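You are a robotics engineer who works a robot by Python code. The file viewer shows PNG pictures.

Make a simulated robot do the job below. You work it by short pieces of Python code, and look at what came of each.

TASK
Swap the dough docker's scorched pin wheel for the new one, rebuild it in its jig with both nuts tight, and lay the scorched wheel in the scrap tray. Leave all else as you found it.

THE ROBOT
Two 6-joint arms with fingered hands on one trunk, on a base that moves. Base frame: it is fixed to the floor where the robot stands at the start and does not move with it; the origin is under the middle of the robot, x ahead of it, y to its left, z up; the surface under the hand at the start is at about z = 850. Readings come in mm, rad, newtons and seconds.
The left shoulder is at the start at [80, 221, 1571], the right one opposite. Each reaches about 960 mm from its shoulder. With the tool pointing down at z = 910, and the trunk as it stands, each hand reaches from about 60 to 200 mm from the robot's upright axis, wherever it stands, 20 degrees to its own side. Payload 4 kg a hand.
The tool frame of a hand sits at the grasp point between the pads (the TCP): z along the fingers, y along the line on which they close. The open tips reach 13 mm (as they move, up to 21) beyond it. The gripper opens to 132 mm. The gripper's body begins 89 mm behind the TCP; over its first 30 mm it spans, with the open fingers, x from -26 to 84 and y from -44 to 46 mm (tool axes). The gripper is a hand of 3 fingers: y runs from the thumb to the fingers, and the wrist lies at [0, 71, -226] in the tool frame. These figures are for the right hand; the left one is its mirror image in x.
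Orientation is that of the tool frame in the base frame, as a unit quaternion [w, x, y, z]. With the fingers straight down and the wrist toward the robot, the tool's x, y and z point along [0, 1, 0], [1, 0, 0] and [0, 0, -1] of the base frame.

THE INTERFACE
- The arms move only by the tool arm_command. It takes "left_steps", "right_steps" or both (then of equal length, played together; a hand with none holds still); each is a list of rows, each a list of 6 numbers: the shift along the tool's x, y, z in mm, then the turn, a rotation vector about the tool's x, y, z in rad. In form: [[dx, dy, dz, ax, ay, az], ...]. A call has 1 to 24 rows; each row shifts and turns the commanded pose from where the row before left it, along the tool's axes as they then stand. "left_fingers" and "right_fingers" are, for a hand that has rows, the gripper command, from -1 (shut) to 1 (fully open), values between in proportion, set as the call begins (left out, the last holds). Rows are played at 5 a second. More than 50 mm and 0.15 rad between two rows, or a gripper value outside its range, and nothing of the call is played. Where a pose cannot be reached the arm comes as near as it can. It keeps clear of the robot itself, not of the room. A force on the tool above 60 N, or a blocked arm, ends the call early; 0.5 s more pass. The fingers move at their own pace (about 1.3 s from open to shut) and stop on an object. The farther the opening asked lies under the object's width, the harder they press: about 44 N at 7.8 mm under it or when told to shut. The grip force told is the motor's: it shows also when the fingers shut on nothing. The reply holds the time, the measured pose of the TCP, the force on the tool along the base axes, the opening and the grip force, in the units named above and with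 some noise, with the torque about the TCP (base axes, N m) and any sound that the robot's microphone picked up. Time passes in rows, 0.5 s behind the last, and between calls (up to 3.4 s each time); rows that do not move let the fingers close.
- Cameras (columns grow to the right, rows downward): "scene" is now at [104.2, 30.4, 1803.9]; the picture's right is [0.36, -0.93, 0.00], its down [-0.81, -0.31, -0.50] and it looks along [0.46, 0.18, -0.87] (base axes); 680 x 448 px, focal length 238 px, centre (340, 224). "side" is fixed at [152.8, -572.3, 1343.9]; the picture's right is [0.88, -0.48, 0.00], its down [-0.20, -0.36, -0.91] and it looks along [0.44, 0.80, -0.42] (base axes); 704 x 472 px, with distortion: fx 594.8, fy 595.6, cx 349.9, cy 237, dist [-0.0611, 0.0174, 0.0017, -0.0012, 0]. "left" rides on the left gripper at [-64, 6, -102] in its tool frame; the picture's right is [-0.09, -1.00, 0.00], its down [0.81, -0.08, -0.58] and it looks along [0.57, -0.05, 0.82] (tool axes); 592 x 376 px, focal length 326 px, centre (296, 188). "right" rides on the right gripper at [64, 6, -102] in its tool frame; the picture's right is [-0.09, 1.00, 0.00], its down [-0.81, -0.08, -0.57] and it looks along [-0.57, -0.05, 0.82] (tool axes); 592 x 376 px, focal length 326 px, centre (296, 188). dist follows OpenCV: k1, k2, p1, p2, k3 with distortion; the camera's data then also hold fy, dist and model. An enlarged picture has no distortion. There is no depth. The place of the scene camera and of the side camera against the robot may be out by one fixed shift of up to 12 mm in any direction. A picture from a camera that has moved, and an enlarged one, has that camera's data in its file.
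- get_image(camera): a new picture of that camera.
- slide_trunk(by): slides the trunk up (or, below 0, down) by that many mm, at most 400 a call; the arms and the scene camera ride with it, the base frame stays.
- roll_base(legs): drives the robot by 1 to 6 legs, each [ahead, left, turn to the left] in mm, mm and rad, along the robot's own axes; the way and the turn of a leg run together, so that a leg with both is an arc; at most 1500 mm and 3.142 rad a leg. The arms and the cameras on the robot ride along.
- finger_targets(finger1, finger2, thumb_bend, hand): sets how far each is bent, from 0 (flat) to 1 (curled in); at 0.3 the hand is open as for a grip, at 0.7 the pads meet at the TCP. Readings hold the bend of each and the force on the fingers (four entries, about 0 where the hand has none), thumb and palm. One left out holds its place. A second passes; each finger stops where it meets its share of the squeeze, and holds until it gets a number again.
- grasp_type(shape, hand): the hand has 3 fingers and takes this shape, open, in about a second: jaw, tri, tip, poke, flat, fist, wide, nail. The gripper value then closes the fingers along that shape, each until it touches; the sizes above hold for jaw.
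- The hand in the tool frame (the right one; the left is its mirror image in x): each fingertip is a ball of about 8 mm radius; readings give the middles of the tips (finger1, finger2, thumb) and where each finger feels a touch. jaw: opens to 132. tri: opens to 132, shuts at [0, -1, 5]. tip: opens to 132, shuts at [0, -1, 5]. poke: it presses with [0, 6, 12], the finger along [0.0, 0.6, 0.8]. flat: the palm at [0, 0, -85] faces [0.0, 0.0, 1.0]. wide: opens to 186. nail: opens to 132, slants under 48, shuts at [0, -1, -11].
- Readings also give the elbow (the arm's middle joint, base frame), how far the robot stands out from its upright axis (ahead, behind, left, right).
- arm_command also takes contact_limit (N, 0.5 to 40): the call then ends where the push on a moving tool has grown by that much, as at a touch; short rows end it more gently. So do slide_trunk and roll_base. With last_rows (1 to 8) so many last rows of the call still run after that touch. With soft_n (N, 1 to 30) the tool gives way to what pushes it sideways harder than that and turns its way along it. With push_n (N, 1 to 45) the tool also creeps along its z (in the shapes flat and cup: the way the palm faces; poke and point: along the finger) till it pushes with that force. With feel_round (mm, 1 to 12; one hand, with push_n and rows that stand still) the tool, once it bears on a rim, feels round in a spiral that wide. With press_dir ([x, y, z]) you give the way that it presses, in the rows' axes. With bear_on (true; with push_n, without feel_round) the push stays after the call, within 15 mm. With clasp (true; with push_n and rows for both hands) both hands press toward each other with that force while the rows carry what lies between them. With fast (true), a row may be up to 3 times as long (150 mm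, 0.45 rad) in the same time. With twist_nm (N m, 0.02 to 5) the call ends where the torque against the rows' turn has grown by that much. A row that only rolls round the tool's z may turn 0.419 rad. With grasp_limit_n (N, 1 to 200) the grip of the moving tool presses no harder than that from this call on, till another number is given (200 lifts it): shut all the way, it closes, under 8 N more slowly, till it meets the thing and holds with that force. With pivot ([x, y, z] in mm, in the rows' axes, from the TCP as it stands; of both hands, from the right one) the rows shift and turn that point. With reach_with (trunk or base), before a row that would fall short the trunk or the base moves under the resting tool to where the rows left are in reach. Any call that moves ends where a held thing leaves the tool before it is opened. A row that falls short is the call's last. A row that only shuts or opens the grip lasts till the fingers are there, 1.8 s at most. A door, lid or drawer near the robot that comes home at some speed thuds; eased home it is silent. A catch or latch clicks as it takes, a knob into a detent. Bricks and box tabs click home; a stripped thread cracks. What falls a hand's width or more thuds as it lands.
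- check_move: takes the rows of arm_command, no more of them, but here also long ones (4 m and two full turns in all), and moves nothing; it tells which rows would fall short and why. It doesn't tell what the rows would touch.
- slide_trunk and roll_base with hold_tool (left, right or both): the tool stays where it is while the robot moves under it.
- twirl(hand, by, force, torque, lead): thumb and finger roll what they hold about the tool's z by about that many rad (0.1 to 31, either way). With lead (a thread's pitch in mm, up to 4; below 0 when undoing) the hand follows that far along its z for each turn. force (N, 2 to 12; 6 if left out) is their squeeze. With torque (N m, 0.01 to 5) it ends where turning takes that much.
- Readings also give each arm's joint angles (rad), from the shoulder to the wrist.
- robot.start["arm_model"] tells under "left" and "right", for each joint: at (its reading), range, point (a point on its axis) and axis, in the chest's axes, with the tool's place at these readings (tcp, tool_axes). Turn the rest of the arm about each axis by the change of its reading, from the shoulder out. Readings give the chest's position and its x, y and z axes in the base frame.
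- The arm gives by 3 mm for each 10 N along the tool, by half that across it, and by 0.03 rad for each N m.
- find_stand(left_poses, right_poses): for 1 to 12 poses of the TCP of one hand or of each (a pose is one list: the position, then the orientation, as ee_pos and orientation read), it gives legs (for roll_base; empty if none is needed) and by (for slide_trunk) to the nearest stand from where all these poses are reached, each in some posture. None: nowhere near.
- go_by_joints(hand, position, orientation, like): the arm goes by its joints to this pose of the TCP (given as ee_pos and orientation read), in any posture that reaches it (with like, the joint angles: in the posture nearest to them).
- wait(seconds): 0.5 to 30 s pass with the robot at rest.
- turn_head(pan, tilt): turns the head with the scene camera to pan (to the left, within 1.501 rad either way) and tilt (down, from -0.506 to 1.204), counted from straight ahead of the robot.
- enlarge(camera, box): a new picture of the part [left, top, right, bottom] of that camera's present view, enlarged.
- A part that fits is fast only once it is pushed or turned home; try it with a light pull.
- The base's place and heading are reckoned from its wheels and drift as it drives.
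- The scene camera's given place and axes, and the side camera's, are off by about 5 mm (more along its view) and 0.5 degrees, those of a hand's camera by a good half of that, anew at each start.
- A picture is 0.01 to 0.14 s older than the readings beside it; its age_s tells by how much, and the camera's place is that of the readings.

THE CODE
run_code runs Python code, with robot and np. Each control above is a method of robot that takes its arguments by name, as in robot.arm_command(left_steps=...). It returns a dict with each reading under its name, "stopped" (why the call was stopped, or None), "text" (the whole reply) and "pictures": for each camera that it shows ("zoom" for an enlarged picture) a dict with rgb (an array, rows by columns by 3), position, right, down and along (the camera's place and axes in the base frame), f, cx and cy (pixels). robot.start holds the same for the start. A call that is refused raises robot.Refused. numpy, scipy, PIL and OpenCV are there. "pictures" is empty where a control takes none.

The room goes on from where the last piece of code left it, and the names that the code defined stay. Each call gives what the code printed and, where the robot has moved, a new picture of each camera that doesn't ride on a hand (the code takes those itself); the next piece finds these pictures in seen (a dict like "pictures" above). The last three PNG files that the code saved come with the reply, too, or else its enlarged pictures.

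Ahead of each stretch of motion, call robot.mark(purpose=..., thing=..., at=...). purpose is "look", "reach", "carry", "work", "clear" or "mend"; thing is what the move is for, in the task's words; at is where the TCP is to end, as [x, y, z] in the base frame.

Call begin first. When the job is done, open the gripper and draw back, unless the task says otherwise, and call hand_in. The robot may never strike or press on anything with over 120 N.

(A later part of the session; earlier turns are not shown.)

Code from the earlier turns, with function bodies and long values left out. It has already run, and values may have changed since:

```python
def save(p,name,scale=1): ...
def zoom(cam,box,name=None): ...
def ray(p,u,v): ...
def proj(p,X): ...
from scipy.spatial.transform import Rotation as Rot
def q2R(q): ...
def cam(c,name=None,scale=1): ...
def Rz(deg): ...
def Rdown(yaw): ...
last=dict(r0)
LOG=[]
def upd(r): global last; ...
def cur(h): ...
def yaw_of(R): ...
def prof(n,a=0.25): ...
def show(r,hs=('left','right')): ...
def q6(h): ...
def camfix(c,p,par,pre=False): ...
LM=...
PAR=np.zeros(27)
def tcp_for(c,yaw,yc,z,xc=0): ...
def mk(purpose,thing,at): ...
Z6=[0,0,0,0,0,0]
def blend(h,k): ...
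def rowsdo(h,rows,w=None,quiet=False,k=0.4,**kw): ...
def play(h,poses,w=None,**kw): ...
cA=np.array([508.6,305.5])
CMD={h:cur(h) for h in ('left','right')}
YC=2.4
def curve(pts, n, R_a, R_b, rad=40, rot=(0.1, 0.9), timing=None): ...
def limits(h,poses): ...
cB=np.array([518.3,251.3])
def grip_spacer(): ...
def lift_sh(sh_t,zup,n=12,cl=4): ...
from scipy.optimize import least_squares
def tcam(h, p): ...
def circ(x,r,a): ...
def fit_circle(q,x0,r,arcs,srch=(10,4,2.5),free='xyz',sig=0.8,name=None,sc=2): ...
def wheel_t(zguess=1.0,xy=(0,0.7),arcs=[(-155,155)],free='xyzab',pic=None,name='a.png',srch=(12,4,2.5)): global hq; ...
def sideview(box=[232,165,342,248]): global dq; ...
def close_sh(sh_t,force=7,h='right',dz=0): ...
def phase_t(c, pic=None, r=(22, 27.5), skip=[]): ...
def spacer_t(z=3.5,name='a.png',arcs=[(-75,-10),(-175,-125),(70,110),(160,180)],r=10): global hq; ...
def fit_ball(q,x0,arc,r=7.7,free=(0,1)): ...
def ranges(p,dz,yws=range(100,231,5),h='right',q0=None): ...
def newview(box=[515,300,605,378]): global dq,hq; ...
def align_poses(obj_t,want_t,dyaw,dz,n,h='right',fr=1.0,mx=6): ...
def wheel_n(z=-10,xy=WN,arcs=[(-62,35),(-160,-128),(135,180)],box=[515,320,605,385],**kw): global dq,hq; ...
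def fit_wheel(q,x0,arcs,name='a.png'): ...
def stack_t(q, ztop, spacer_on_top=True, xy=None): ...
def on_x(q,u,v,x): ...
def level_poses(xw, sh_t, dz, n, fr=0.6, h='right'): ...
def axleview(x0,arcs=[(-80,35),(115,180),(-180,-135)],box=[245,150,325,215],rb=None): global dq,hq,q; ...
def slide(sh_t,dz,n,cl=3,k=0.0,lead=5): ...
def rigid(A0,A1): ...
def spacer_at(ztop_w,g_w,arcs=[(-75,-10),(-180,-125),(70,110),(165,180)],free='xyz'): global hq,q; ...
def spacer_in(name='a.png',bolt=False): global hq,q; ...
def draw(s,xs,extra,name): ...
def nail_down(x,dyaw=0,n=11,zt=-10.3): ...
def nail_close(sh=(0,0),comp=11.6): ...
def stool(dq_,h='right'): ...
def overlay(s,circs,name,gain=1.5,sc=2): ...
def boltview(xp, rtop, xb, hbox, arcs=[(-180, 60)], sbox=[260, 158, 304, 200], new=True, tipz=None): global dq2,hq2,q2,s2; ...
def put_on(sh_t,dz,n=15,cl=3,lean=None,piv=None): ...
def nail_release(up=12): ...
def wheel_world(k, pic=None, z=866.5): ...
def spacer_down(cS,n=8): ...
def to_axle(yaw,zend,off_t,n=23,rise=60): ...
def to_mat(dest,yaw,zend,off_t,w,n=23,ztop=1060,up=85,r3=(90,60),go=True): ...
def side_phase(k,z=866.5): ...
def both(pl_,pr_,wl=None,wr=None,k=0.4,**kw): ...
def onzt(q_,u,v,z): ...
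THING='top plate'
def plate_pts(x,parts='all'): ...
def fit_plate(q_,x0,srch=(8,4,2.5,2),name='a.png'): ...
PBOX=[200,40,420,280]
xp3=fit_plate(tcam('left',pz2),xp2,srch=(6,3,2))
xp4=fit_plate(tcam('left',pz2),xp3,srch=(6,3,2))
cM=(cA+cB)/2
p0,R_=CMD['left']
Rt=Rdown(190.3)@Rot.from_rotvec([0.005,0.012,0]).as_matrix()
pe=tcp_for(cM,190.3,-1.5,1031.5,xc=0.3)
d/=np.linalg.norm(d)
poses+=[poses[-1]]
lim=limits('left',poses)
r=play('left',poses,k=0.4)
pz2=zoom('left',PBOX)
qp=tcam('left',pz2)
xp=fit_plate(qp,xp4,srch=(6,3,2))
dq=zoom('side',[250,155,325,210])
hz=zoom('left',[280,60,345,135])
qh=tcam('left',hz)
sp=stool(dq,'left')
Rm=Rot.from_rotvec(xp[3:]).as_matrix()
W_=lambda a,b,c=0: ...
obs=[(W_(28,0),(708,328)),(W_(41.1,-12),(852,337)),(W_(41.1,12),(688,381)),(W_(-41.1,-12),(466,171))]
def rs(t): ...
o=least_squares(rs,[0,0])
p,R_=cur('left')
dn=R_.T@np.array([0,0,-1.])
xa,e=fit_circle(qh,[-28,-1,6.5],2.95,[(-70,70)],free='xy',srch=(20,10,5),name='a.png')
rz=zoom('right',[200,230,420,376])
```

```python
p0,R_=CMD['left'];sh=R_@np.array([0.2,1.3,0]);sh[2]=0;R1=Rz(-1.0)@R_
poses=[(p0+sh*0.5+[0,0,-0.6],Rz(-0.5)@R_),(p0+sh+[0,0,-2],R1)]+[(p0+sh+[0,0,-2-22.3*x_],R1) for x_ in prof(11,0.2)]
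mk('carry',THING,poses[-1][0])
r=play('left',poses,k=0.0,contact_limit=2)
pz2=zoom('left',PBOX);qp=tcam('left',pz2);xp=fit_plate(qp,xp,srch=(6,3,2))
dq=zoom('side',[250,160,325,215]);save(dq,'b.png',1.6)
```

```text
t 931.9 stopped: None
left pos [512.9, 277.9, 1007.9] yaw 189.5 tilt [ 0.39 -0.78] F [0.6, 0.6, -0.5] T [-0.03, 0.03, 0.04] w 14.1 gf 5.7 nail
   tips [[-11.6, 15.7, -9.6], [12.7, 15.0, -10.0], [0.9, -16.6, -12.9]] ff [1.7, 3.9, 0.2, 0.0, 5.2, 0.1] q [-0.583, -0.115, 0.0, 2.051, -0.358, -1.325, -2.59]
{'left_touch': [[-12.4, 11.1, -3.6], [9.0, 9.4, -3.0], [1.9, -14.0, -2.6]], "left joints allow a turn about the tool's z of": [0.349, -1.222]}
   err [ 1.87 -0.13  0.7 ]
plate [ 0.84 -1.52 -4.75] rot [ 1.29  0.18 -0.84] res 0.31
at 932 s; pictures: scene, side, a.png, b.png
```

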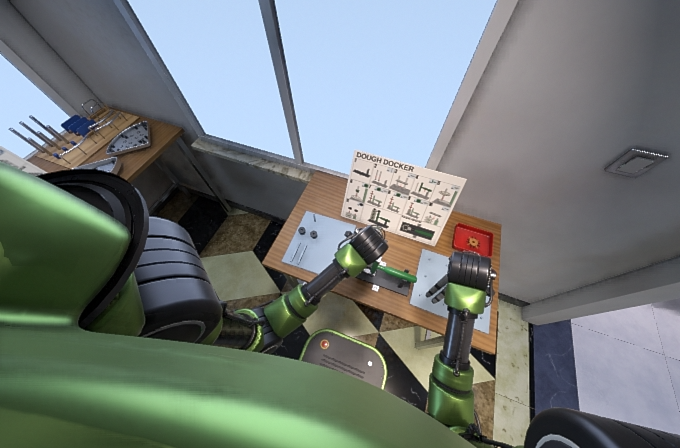

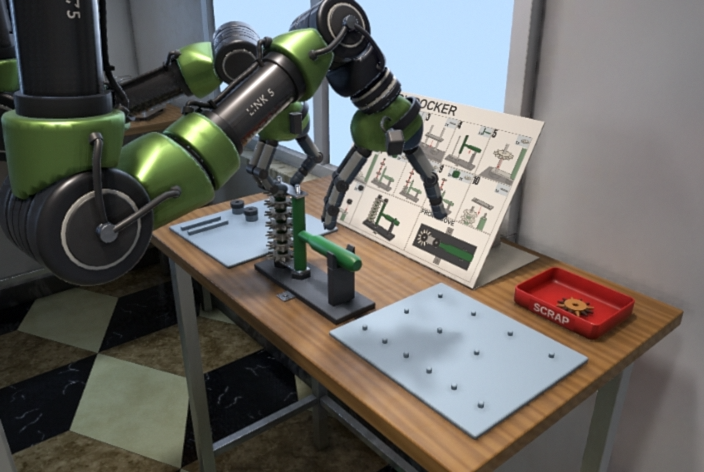

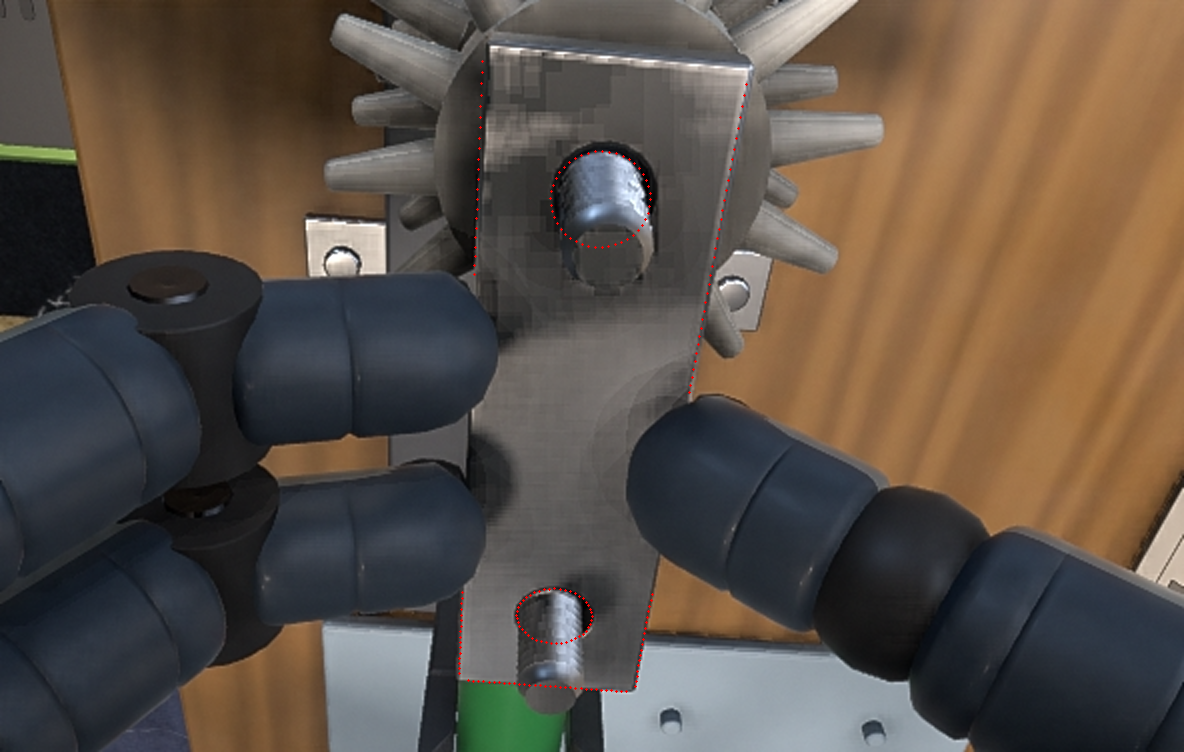

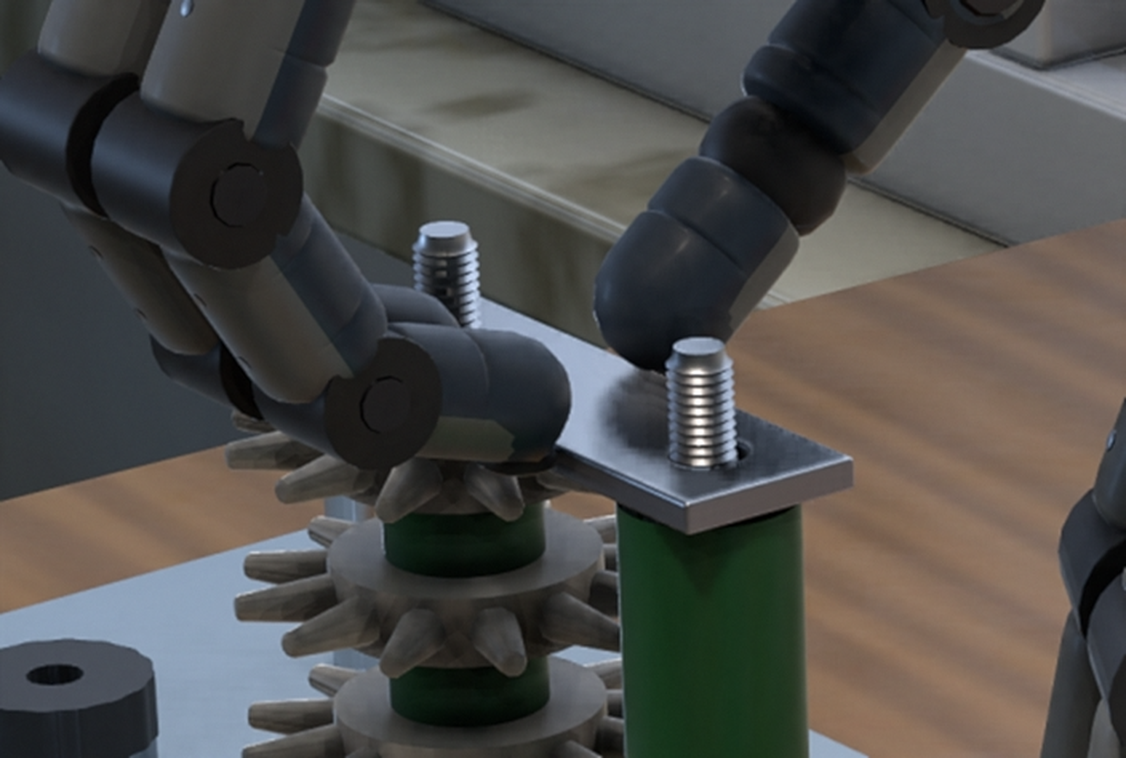

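```python
p0,R_=CMD['left'];mk('carry',THING,p0+[0,0,-1])
r=play('left',[(p0+[0,0,-0.6],R_),(p0+[0,0,-1.0],R_)],k=0.0,contact_limit=2)
mk('clear',THING,p0+[0,0,57])
r=rowsdo('left',[[0,0,0,0,0,0],[0,0,-0.5,0,0,0],[0,0,-1.5,0,0,0]],w=40,k=0.2)
assert max(r['left_finger forces'])<0.5
c0=np.array(last['chest position'])
r=upd(robot.slide_trunk(by=58));show(r);print(c0,r['chest position'])
for h in CMD: CMD[h]=(CMD[h][0]+[0,0,58],CMD[h][1]);print(CMD[h][0]-cur(h)[0]);blend(h,0.4)
dq=zoom('side',[250,160,325,215]);save(dq,'b.png',1.6);pl=cam('left','a.png',2)
```

```text
t 932.4 stopped: None
left pos [511.6, 277.7, 1007.2] yaw 189.5 tilt [ 0.48 -0.85] F [-0.4, 1.0, 0.5] T [0.02, 0.0, -0.04] w 14.1 gf 5.8 nail
   tips [[-11.6, 15.7, -9.6], [12.7, 15.0, -10.0], [0.9, -16.6, -12.9]] ff [1.6, 3.9, 0.1, 0.0, 5.3, 0.0] q [-0.583, -0.117, 0.0, 2.051, -0.358, -1.321, -2.588]
{'left_touch': [[-13.4, 10.5, -2.5], [9.8, 10.0, -3.8], [1.6, -14.1, -3.0]], "left joints allow a turn about the tool's z of": [0.349, -1.222]}
   err [ 0.57 -0.33  1.  ]
t 934.2 stopped: None
left pos [511.6, 277.4, 1009.2] yaw 189.5 tilt [ 0.48 -0.85] F [-0.2, -0.5, 0.0] T [0.0, 0.01, -0.02] w 39.2 gf 0.1 nail
   tips [[-11.9, 27.7, -10.7], [11.7, 28.1, -10.4], [-0.4, -28.3, -11.6]] ff [0.0, 0.1, 0.1, 0.1, 0.0, 0.0] q [-0.583, -0.117, 0.0, 2.056, -0.358, -1.328, -2.59]
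{"left joints allow a turn about the tool's z of": [0.349, -1.047]}
   err [ 0.59 -0.65  1.  ]
t 935.6 stopped: None
left pos [511.1, 277.8, 1065.3] yaw 189.5 tilt [ 0.48 -0.85] F [-0.4, -0.6, 0.5] T [0.02, 0.01, -0.03] w 39.2 gf 0.1 nail
   tips [[-11.9, 27.7, -10.7], [11.7, 28.1, -10.4], [-0.4, -28.3, -11.6]] ff [0.0, 0.0, 0.0, 0.0, 0.1, 0.1] q [-0.583, -0.117, 0.0, 2.056, -0.358, -1.328, -2.59]
right pos [543.2, 30.0, 1105.6] yaw 159.9 tilt [-0.04  0.25] F [0.6, -0.7, 0.7] T [0.01, 0.0, 0.02] w 132.0 gf 0.0 nail
   tips [[11.8, 74.1, 5.0], [-11.9, 74.0, 4.8], [0.2, -75.1, 3.1]] ff [0.0, 0.0, 0.0, 0.0, 0.0, 0.0] q [-0.154, -0.225, 0.0, 2.279, -0.417, -1.485, -2.545]
[ 100.9  168.  1523.7] [101.6, 166.3, 1581.1]
[0.03 0.12 1.1 ]
[1.08 0.12 2.64]
at 936 s; pictures: scene, side, b.png, a.png
```

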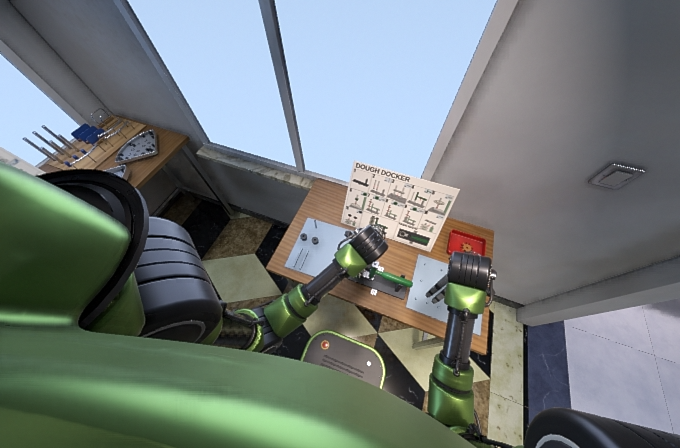

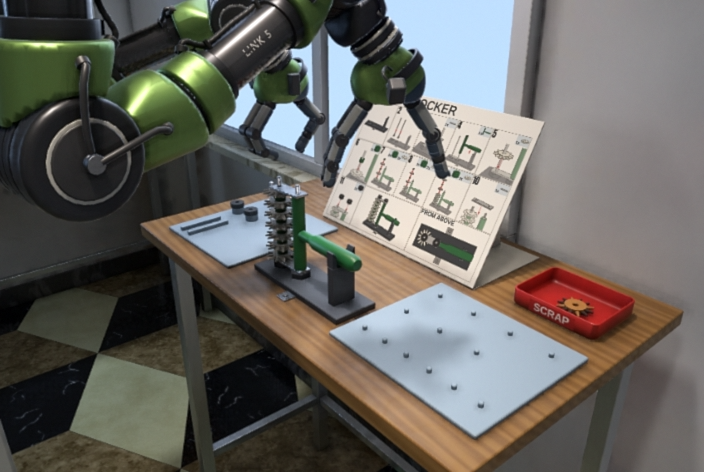

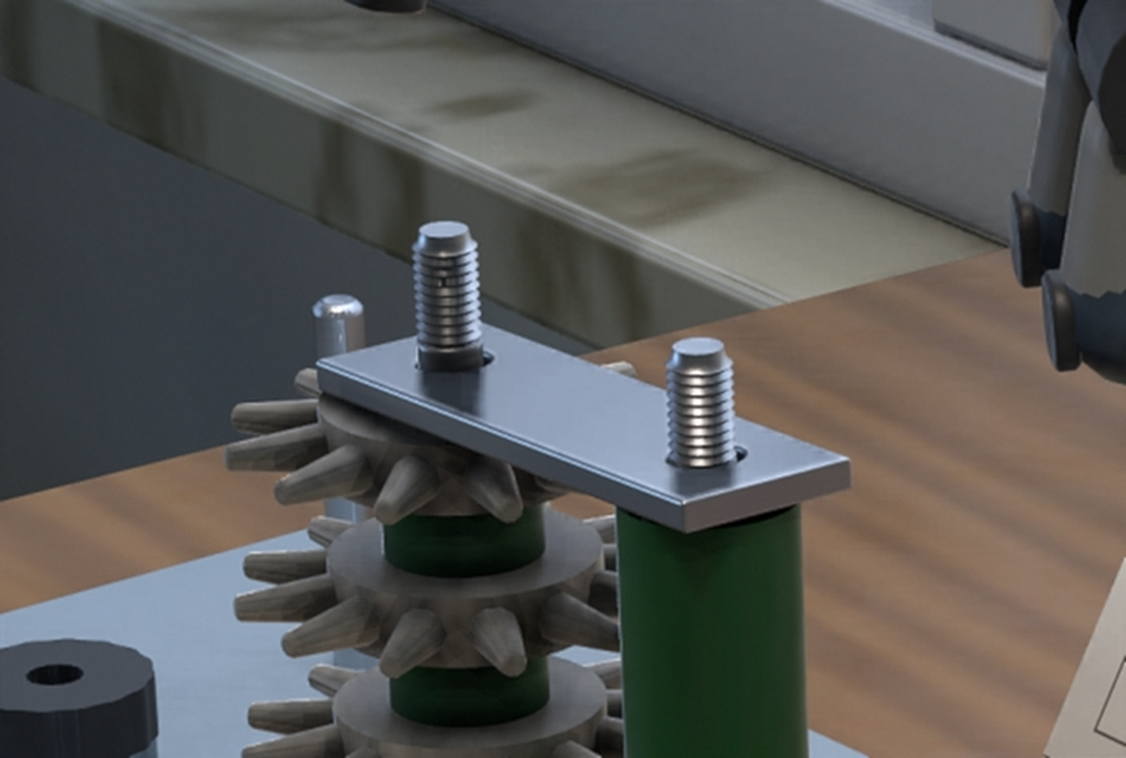

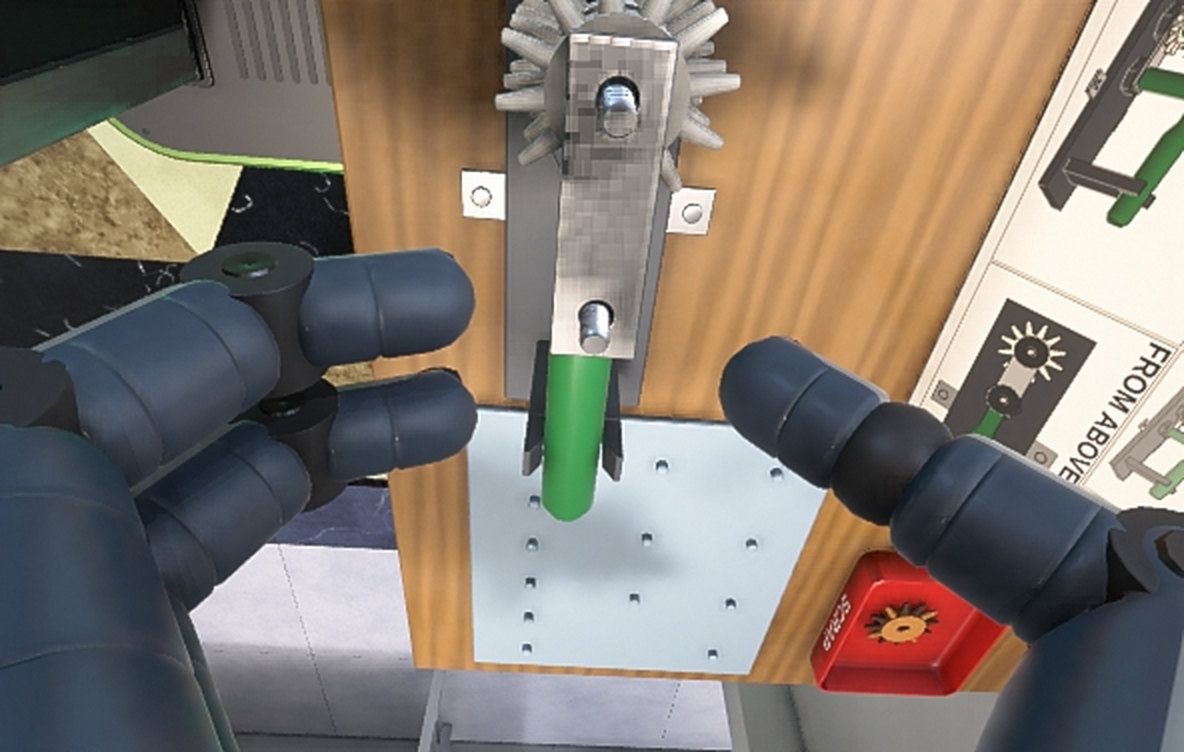

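```python
sf=camfix('side',dq,PAR)
print(proj(sf,[LM['pc1'],LM['pc2'],LM['pc3'],LM['A'],LM['B']])*1.6)
for l in LOG:
    if 8<l['time_s']<90 or 240<l['time_s']<285 or 325<l['time_s']<372:
        R=q2R(l['left_orientation'])
        print(l['time_s'],l['left_shape'],l['left_ee_pos'],'%.0f'%yaw_of(R),'F',l['left_ft_force'],'Tz',l['left_torque'][2],'w',l['left_width'],'gf',l['left_finger_force'],[t_[1] for t_ in l['left_fingertips']],str(l['stopped'])[17:60] if l['stopped'] else '')
```

```text
[[686.17 511.33]
 [849.73 467.04]
 [316.06 350.84]
 [440.36 225.46]
 [699.67 343.56]]
9.5 tip [501.9, 296.8, 1124.6] 205 F [-0.6, -0.1, -0.7] Tz -0.02 w 49.9 gf 0.0 [32.8, 33.0, -33.9] 
10.8 tip [502.0, 298.6, 1073.7] 205 F [-1.2, -1.3, 0.4] Tz -0.01 w 49.9 gf 0.1 [32.8, 33.0, -33.9] 
12.6 tip [511.4, 305.8, 1026.7] 200 F [0.8, 0.8, -0.3] Tz -0.01 w 41.8 gf 0.0 [27.8, 27.8, -30.3] 
15.0 tip [511.1, 306.1, 1026.5] 200 F [-0.8, -0.4, 0.1] Tz 0.0 w 23.7 gf 43.8 [17.4, 18.3, -16.8] 
15.8 tip [510.7, 305.4, 1027.4] 202 F [-0.5, -0.5, -0.5] Tz -0.01 w 24.0 gf 43.8 [17.9, 18.3, -16.8] 
16.5 tip [510.1, 305.8, 1026.7] 204 F [-1.3, -0.3, -1.2] Tz -0.03 w 24.0 gf 44.5 [17.9, 18.3, -16.8] 
17.3 tip [511.0, 305.8, 1026.8] 207 F [-1.7, -1.7, -0.8] Tz -0.04 w 24.0 gf 43.8 [17.9, 18.3, -16.8] 
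74.9 tip [504.4, 306.6, 1028.4] 235 F [-1.3, 5.8, -1.0] Tz 0.05 w 20.6 gf 44.1 [-7.5, 21.1, -16.2] 
76.3 fingers [504.7, 303.4, 1029.4] 235 F [-0.1, -0.3, 0.1] Tz 0.01 w 9.7 gf 0.2 [-15.0, 31.1, -31.7] 
77.3 fingers [504.0, 304.3, 1040.4] 235 F [-0.2, 0.8, -0.1] Tz -0.02 w 9.7 gf 0.0 [-15.0, 31.1, -31.7] 
79.6 tip [511.0, 306.0, 1027.1] 180 F [-0.3, 0.3, 0.2] Tz 0.0 w 43.0 gf 0.1 [29.5, 29.5, -29.9] 
81.9 tip [512.0, 305.7, 1025.0] 180 F [0.2, -0.5, 0.3] Tz -0.04 w 24.6 gf 30.8 [15.4, 17.8, -18.8] 
82.8 tip [511.6, 305.6, 1025.1] 188 F [-2.2, -0.5, 0.4] Tz -0.11 w 24.9 gf 43.9 [15.4, 17.8, -18.8] 
83.9 tip [511.6, 305.6, 1025.4] 196 F [-0.6, 0.9, 0.1] Tz -0.06 w 24.6 gf 43.8 [12.8, 19.2, -18.5] 
85.0 tip [510.7, 305.9, 1025.6] 203 F [-2.4, 1.8, -0.1] Tz -0.26 w 24.5 gf 44.0 [11.1, 18.9, -18.5] 
85.9 tip [511.1, 306.0, 1025.7] 211 F [-1.2, 0.4, -0.6] Tz -0.31 w 24.4 gf 43.7 [11.1, 19.7, -18.5] 
86.8 tip [511.2, 306.1, 1025.8] 219 F [-1.6, -0.1, -0.9] Tz -0.2 w 24.4 gf 44.1 [11.1, 19.7, -18.5] 
87.5 tip [510.8, 307.3, 1026.9] 228 F [-1.4, -0.4, -1.2] Tz -0.05 w 23.9 gf 43.9 [11.1, 19.1, -18.5] 
88.5 tip [508.9, 307.3, 1024.2] 236 F [-0.7, -0.3, 0.3] Tz -0.01 w 24.2 gf 43.8 [11.1, 19.2, -18.5] 
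240.9 tip [508.6, 306.7, 1032.0] 265 F [-0.6, -0.5, 1.0] Tz 0.05 w 24.2 gf 14.3 [16.3, 20.4, -19.1] 
242.9 tip [510.0, 305.6, 1030.5] 178 F [-0.2, 0.6, -0.9] Tz 0.02 w 40.0 gf 0.1 [28.3, 27.4, -28.7] 
245.7 tip [507.5, 307.4, 1033.7] 265 F [-0.1, 0.0, -0.8] Tz -0.03 w 24.1 gf 19.2 [19.6, 18.5, -18.7] 
248.4 tip [510.0, 303.1, 1032.6] 178 F [-1.3, -0.4, 0.6] Tz -0.02 w 40.5 gf 0.0 [27.8, 27.3, -28.5] 
252.1 tip [509.2, 307.2, 1032.1] 265 F [0.8, -0.8, 1.7] Tz -0.04 w 22.3 gf 12.1 [13.2, 22.7, -17.2] 
253.4 tip [504.2, 308.4, 1032.8] 263 F [-0.4, -0.7, 2.5] Tz 0.0 w 22.0 gf 11.8 [10.8, 20.9, -17.7] 
256.2 tip [511.5, 306.4, 1030.8] 215 F [-0.2, 0.7, 0.4] Tz -0.05 w 42.1 gf 0.1 [28.9, 29.1, -30.1] 
256.9 tip [511.2, 305.6, 1031.2] 215 F [-0.4, 0.6, 0.1] Tz -0.02 w 42.1 gf 0.1 [28.9, 29.1, -30.1] 
259.0 tip [512.8, 306.7, 1034.4] 215 F [0.4, 0.5, -0.2] Tz -0.02 w 24.9 gf 21.1 [18.6, 19.0, -18.5] 
263.5 tip [524.8, 591.1, 912.8] 245 F [0.7, 0.0, 0.2] Tz -0.02 w 24.2 gf 19.2 [19.1, 19.0, -18.1] 
266.1 tip [524.3, 592.1, 880.3] 245 F [-0.4, 0.9, 1.3] Tz -0.03 w 24.6 gf 20.1 [18.2, 18.2, -19.2] (left hand): the force on the tool changed 
271.7 tip [522.0, 251.0, 1027.5] 174 F [0.5, 0.0, -0.9] Tz 0.01 w 41.2 gf 0.1 [28.4, 29.7, -30.2] 
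272.1 tip [521.4, 251.7, 1028.3] 174 F [0.3, -0.2, -0.1] Tz 0.0 w 41.2 gf 0.0 [28.4, 29.7, -30.2] 
277.2 tip [519.9, 253.6, 1028.3] 250 F [-0.6, -1.0, -0.1] Tz 0.01 w 21.9 gf 44.3 [17.7, 19.0, -17.3] 
281.2 tip [521.0, 250.3, 1027.8] 174 F [0.1, 0.4, 0.5] Tz 0.01 w 39.4 gf 0.1 [27.9, 28.2, -29.1] 
284.1 tip [519.6, 254.2, 1028.6] 256 F [-0.7, -0.8, 0.2] Tz -0.04 w 24.9 gf 16.8 [19.0, 19.2, -18.8] 
327.3 tip [518.5, 251.7, 1028.0] 256 F [-0.8, -0.5, 0.7] Tz -0.03 w 25.4 gf 27.2 [18.5, 18.0, -17.1] 
330.5 tip [519.9, 249.7, 1029.4] 174 F [0.7, 0.2, -0.7] Tz -0.01 w 39.9 gf 0.1 [27.3, 27.4, -28.0] 
333.6 tip [516.8, 251.4, 1029.6] 256 F [0.9, -0.4, 3.5] Tz -0.03 w 22.8 gf 15.5 [17.6, 17.9, -18.7] 
336.7 tip [519.0, 250.4, 1028.6] 174 F [-1.0, 0.2, 0.3] Tz -0.01 w 40.9 gf 0.1 [27.4, 28.4, -28.9] 
339.4 tip [517.5, 251.0, 1028.8] 256 F [0.7, -0.1, -0.3] Tz -0.04 w 24.9 gf 19.2 [19.0, 18.0, -18.5] 
342.7 tip [519.6, 250.4, 1030.5] 174 F [-0.8, 0.1, -1.0] Tz -0.03 w 40.7 gf 0.1 [26.9, 28.3, -28.2] 
345.8 tip [518.1, 252.9, 1028.7] 256 F [-0.1, -0.4, -0.3] Tz -0.06 w 25.9 gf 30.2 [17.3, 18.0, -17.7] 
348.9 tip [519.5, 250.2, 1028.4] 174 F [0.6, 0.5, 0.6] Tz -0.05 w 40.2 gf 0.1 [28.3, 28.2, -27.6] 
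351.8 tip [517.9, 251.9, 1027.6] 256 F [-0.1, 0.3, -0.4] Tz -0.03 w 22.4 gf 12.4 [17.8, 19.1, -19.2] 
354.9 tip [518.5, 249.9, 1029.6] 174 F [0.4, -0.7, 0.4] Tz 0.0 w 41.1 gf 0.1 [27.4, 27.9, -28.9] 
357.8 tip [518.3, 252.2, 1028.8] 256 F [0.3, -0.5, -0.5] Tz -0.07 w 24.5 gf 17.3 [19.1, 19.7, -18.2] 
361.1 tip [518.2, 249.1, 1030.5] 174 F [0.3, -0.1, -0.1] Tz 0.02 w 39.5 gf 0.1 [26.7, 28.0, -29.4] 
364.2 tip [518.1, 251.7, 1027.9] 256 F [-0.8, -0.1, 0.6] Tz -0.02 w 23.7 gf 19.1 [19.4, 18.2, -17.7] 
367.4 tip [520.2, 250.3, 1030.6] 174 F [0.6, -0.1, 0.6] Tz -0.02 w 40.6 gf 0.0 [28.0, 28.1, -28.8] 
370.5 tip [518.7, 251.5, 1028.8] 256 F [0.9, 0.3, 1.3] Tz -0.03 w 25.0 gf 21.8 [18.1, 17.7, -18.4] 
at 936 s; pictures: none, as the robot has not moved
```

```python
THING='handle nut'
c2=np.array([535.6,536.1]);c1=np.array([524.0,590.0])
pe=tcp_for(c2,245,YC,903);mk('reach',THING,pe)
r=upd(robot.grasp_type(shape='tip',hand='left'))
def to_cup(c,w,n=20,z=903,zt=1066):
    p0,R_=CMD['left'];pe=tcp_for(c,245,YC,z);d=pe[:2]-p0[:2];d/=np.linalg.norm(d)
    pts=[p0]+([np.r_[p0[:2],zt+2]] if p0[2]<zt-8 else [])+[np.r_[p0[:2]+d*110,zt],np.r_[pe[:2],z+75],pe]
    rad=([(22,35)] if len(pts)==5 else [])+[(55,70),(80,55)]
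    poses=curve(pts,n,R_,Rdown(245),rad=rad,rot=(0.2 if len(pts)==5 else 0.03,0.92));poses+=[poses[-1]]
    lim=limits('left',poses);print(lim);assert lim[0]<50 and lim[1]<0.15 and lim[2]>0.05 and lim[3]<0.005
    mk('reach',THING,pe);return play('left',poses,w=w,k=0.4,grasp_limit_n=200)
r=to_cup(c2,44)
LB=[170,80,430,280];hl=zoom('left',LB);ql_=tcam('left',hl)
xn,e=fit_circle(ql_,[0,2.2,22.5],4.1,[(-180,180)],free='xy',srch=(14,8,4));print(xn,e)
xo,e=fit_circle(ql_,xn,13.8,[(-100,100)],free='xyz',srch=(8,4,3),name='a.png');print(xo,e)
```

```text
(np.float64(29.0), np.float64(0.092), np.float64(0.38), np.float64(0.0))
t 940.9 stopped: None
left pos [537.7, 539.1, 905.2] yaw 245.3 tilt [0.02 0.11] F [0.0, 0.3, 0.0] T [0.02, 0.02, -0.01] w 43.9 gf 0.1 tip
   tips [[-12.1, 29.9, 6.2], [11.4, 30.1, 5.5], [0.3, -30.9, 4.0]] ff [0.0, 0.1, 0.1, 0.0, 0.1, 0.0] q [0.024, 0.005, 0.0, 1.456, -0.625, -1.086, -2.014]
{"left joints allow a turn about the tool's z of": [0.698, -1.92]}
   err [1.09 0.82 2.2 ]
[-0.85  2.88 22.5   0.    0.  ] 1.0026436397644616
[-7.28  3.43 10.44  0.    0.  ] 0.5087206312044485
at 941 s; pictures: scene, side, a.png
```

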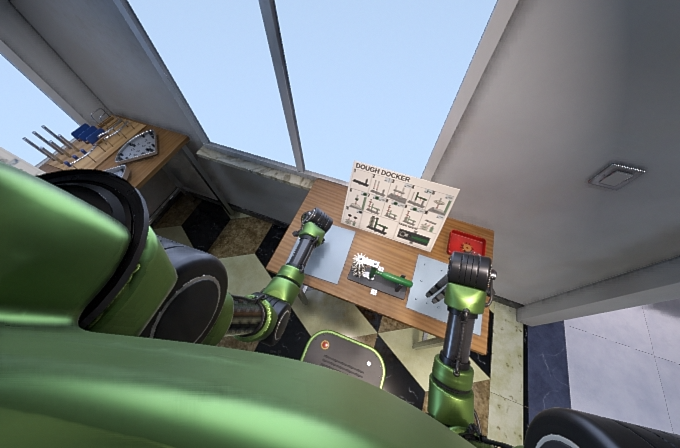

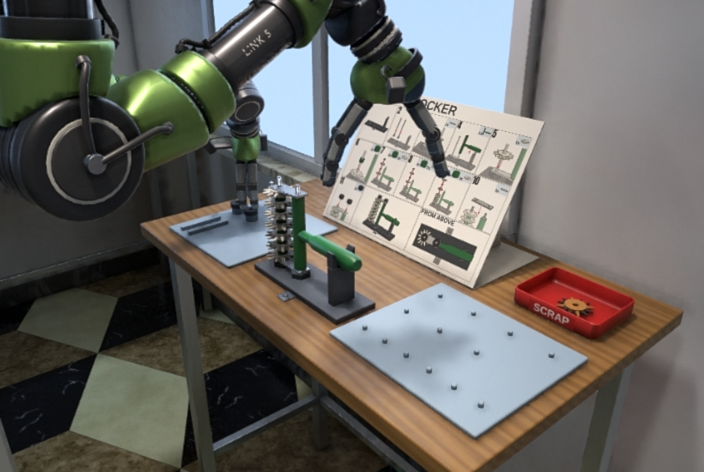

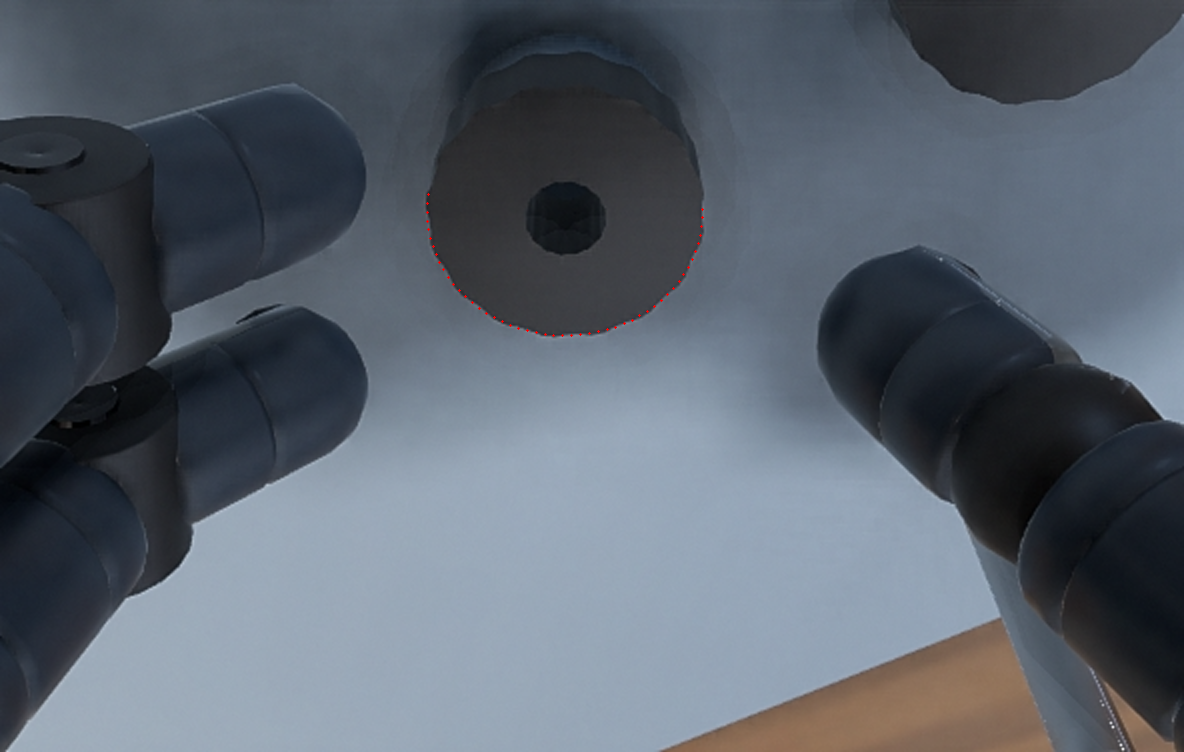

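```python
dq=zoom('side',[228,188,272,228]);save(dq,'b.png',1.5);sf=camfix('side',dq,PAR)
xs_,e=fit_circle(sf,[535.6,536.1,880],15.1,[(-180,180)],free='xz',srch=(14,8,4),name='b.png');print('side',xs_,e)
for rr in (14.8,15.0,15.2,15.4): print(rr,fit_circle(ql_,[-0.85,2.88,22.5],rr,[(-100,100)],free='xyz',srch=(8,4,3)))
print(CMD['left'][0],cur('left')[0])
```

```text
side [534.31 536.1  880.66   0.     0.  ] 0.5625771833471189
14.8 (array([-3.16,  3.15, 18.51,  0.  ,  0.  ]), 0.524879623303836)
15.0 (array([-2.38,  3.11, 20.05,  0.  ,  0.  ]), 0.5130428107909121)
15.2 (array([-1.6 ,  3.06, 21.6 ,  0.  ,  0.  ]), 0.49526040817711453)
15.4 (array([-0.72,  2.99, 23.31,  0.  ,  0.  ]), 0.5204640692874953)
[537.05 538.61 903.88] [537.7 539.1 905.2]
at 941 s; pictures: b.png
```

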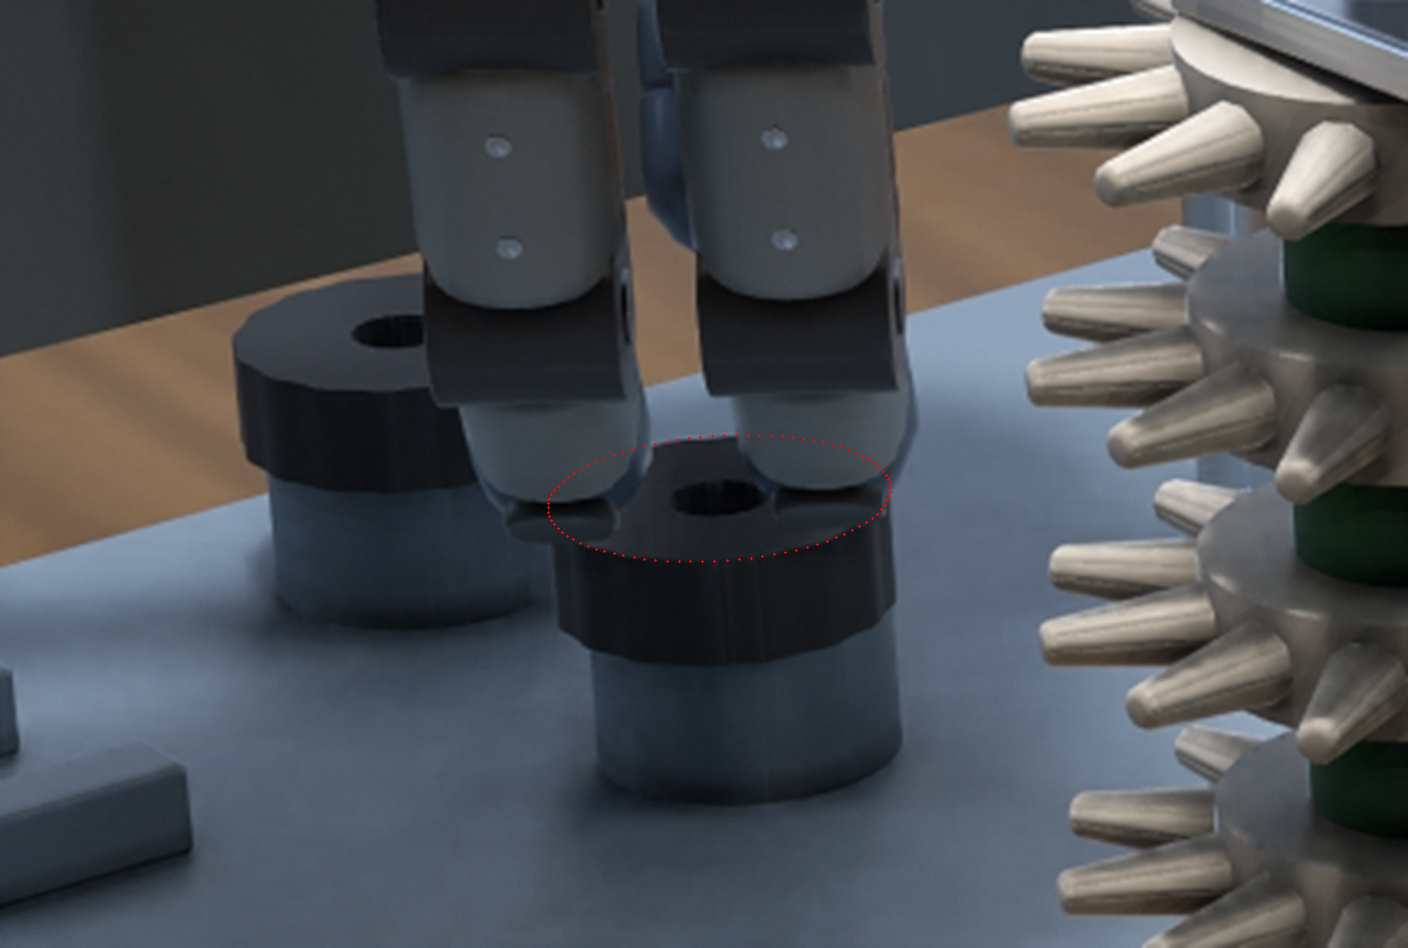

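```python
RN=15.3;WNUT=np.array([0,2.3])
def nut_pick(xn,n=6):
    poses=align_poses(xn,WNUT,0,-(xn[2]-0.9),n,h='left',fr=0.7);mk('reach',THING,poses[-1][0])
    r=play('left',poses,w=40,k=0.0,contact_limit=4);assert r['stopped'] is None
    return rowsdo('left',[Z6]*3,w=20.5,k=0.1)
def nut_in(x0=(0,2.3,0.5),name='a.png',arcs=[(-180,-150),(-20,15),(150,180),(-50,-20)]):
    global hl,ql_
    hl=zoom('left',LB);ql_=tcam('left',hl)
    xh,e=fit_circle(ql_,x0,4.35,[(-180,180)],free='xy',srch=(12,6,3),name=None)
    xo,e2=fit_circle(ql_,xh,RN,arcs,free='xyz',srch=(6,3),name=name);print('hole',xh[:3],e,'rim',xo[:3],e2);return xh
r=nut_pick([-0.7,3.0,23.3])
xh=nut_in();dq=zoom('side',[228,188,272,228]);save(dq,'b.png',1.5)
```

```text
shift [-0.93 -0.34  0.  ] turn 0 dz -22.400000000000002
t 942.5 stopped: None
left pos [537.2, 537.5, 883.0] yaw 245.3 tilt [0.02 0.11] F [0.0, 0.4, 0.2] T [0.01, -0.01, -0.03] w 40.3 gf 0.0 tip
   tips [[-12.6, 27.9, 6.0], [11.7, 27.8, 5.0], [-0.2, -30.4, 3.7]] ff [0.1, 0.0, 0.0, 0.0, 0.0, 0.0] q [0.023, 0.016, 0.0, 1.379, -0.648, -1.035, -1.967]
{"left joints allow a turn about the tool's z of": [0.698, -5.411]}
   err [ 1.08 -0.76  1.52]
t 944.1 stopped: None
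left pos [537.2, 537.5, 882.9] yaw 245.3 tilt [0.02 0.11] F [-0.2, 0.1, 0.1] T [0.01, 0.02, -0.03] w 23.2 gf 15.7 tip
   tips [[-12.2, 19.4, 5.7], [12.0, 19.3, 5.0], [-0.1, -18.5, 4.0]] ff [9.1, 8.3, 0.1, 0.0, 16.3, 0.0] q [0.023, 0.016, 0.0, 1.379, -0.648, -1.035, -1.967]
{'left_mean force': [-0.27, 0.16, -0.15], 'left_touch': [[-9.8, 14.2, 4.7], [8.4, 14.4, 5.4], [0.1, -12.3, 3.1]], 'right_mean force': [0.17, -0.06, -0.23], "left joints allow a turn about the tool's z of": [0.698, -5.411]}
   err [ 1.08 -0.76  1.42]
hole [0.01 2.47 0.5 ] 0.32744131865686865 rim [-0.94  2.47 -0.88] 0.3616785817370438
at 944 s; pictures: scene, side, a.png, b.png
```

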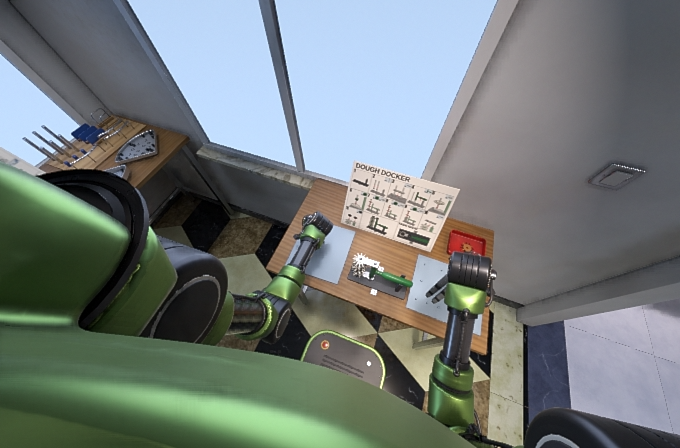

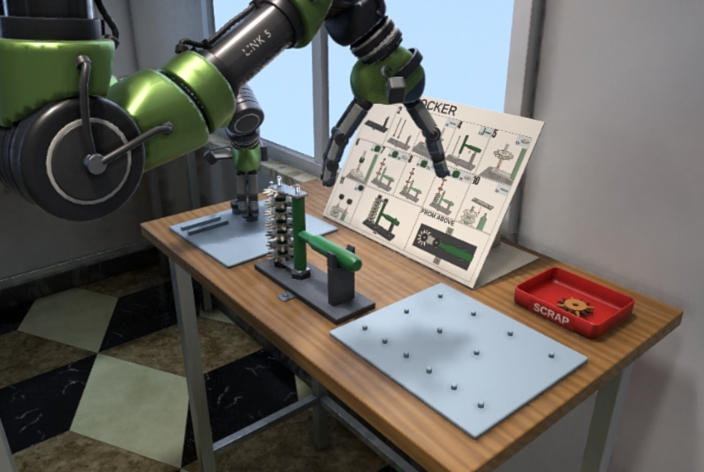

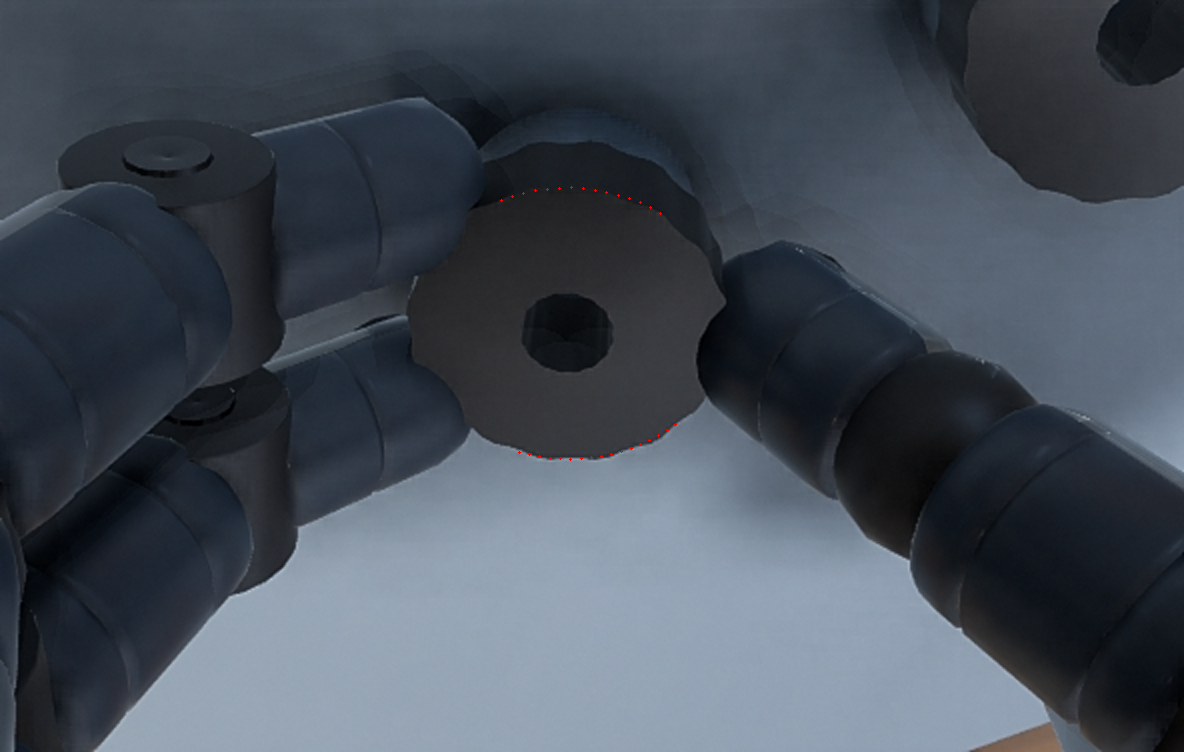

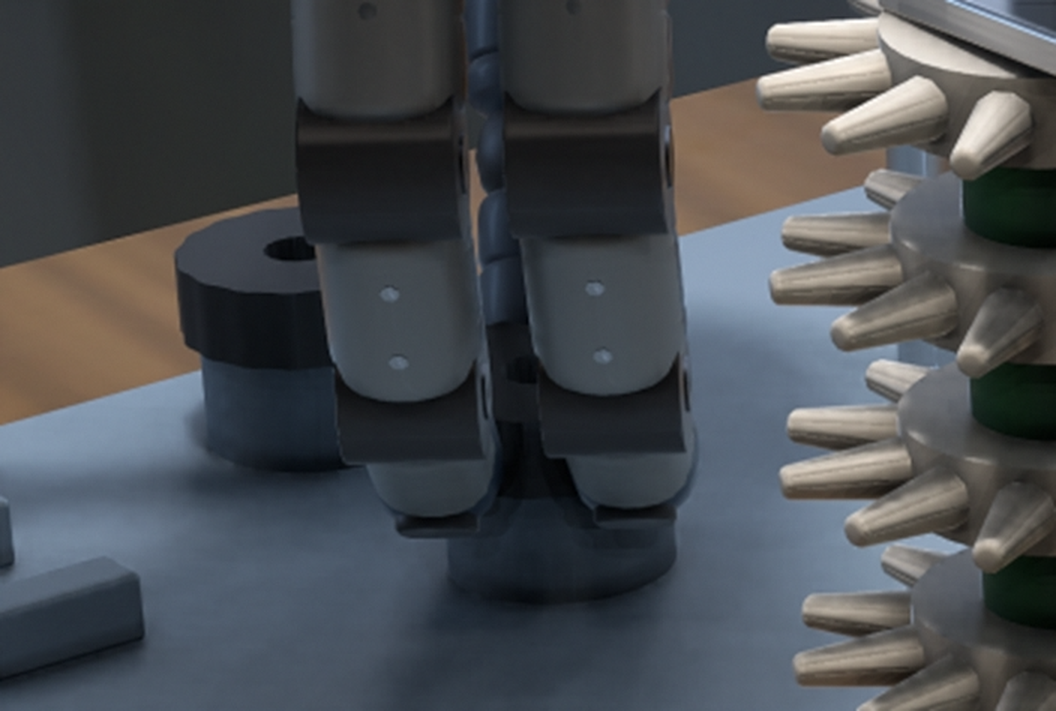

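```python
def nut_over(c,yaw,zend=1045.5,n=22,go=True,zt=1054,back=115):
    p0,R_=CMD['left'];pe=tcp_for(c,yaw,YC,zend);d=pe[:2]-p0[:2];d/=np.linalg.norm(d)
    poses=curve([p0,p0+[0,0,100],np.r_[pe[:2]-d*back,zt],np.r_[pe[:2],zt+1],pe],n,R_,Rdown(yaw),rad=[(70,80),(70,45),(40,zt+1-zend)],rot=(0.1,0.8));poses+=[poses[-1]]
    lim=limits('left',poses);print(lim)
    if not go: print(np.round([p_ for p_,_ in poses[10:]]));return
    assert lim[0]<50 and lim[2]>0.05 and lim[3]<0.005
    mk('carry',THING,pe);return play('left',poses,k=0.4)
nut_over(cB,243,go=False)
print(ranges(np.r_[cB,1045],0,range(150,300,2),h='left',q0=q6('left')),ranges(np.r_[cB,1054],0,range(150,300,2),h='left',q0=q6('left')))
```

```text
(np.float64(29.4), np.float64(0.004), np.float64(0.18), np.float64(0.0001))
[[ 530.  438. 1024.]
 [ 529.  411. 1035.]
 [ 527.  384. 1044.]
 [ 526.  357. 1051.]
 [ 524.  332. 1054.]
 [ 523.  310. 1055.]
 [ 522.  291. 1055.]
 [ 521.  276. 1054.]
 [ 520.  264. 1053.]
 [ 520.  257. 1050.]
 [ 519.  254. 1047.]
 [ 519.  253. 1046.]
 [ 519.  253. 1046.]]
(172, 248) (172, 246)
at 944 s; pictures: none, as the robot has not moved
```

```python
r=nut_over(cB,243)
xh=nut_in();hl2=zoom('left',[200,20,420,240]);save(hl2,'c.png',2)
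dq=zoom('side',[272,158,322,205]);save(dq,'b.png',1.5)
```

```text
(np.float64(29.4), np.float64(0.004), np.float64(0.18), np.float64(0.0001))
t 949.9 stopped: None
left pos [519.2, 253.4, 1048.2] yaw 243.0 tilt [-0.11  0.03] F [0.3, 0.1, -0.2] T [0.03, 0.01, 0.03] w 22.4 gf 6.7 tip
   tips [[-12.2, 19.4, 5.7], [12.3, 18.1, 4.8], [-0.2, -19.7, 4.8]] ff [3.5, 3.5, 0.0, 0.0, 6.1, 0.0] q [-0.721, 0.075, 0.0, 1.789, -0.728, -1.84, -1.71]
{'left_touch': [[-8.9, 13.2, 5.1], [8.4, 12.9, 4.7], [-0.2, -13.5, 4.7]], "left joints allow a turn about the tool's z of": [1.222, -0.175]}
   err [-0.19 -0.04  2.7 ]
hole [-0.33  1.42  0.5 ] 0.29586777531828196 rim [-0.33  1.33  0.59] 0.20633727877332797
at 950 s; pictures: scene, side, a.png, c.png, b.png
```

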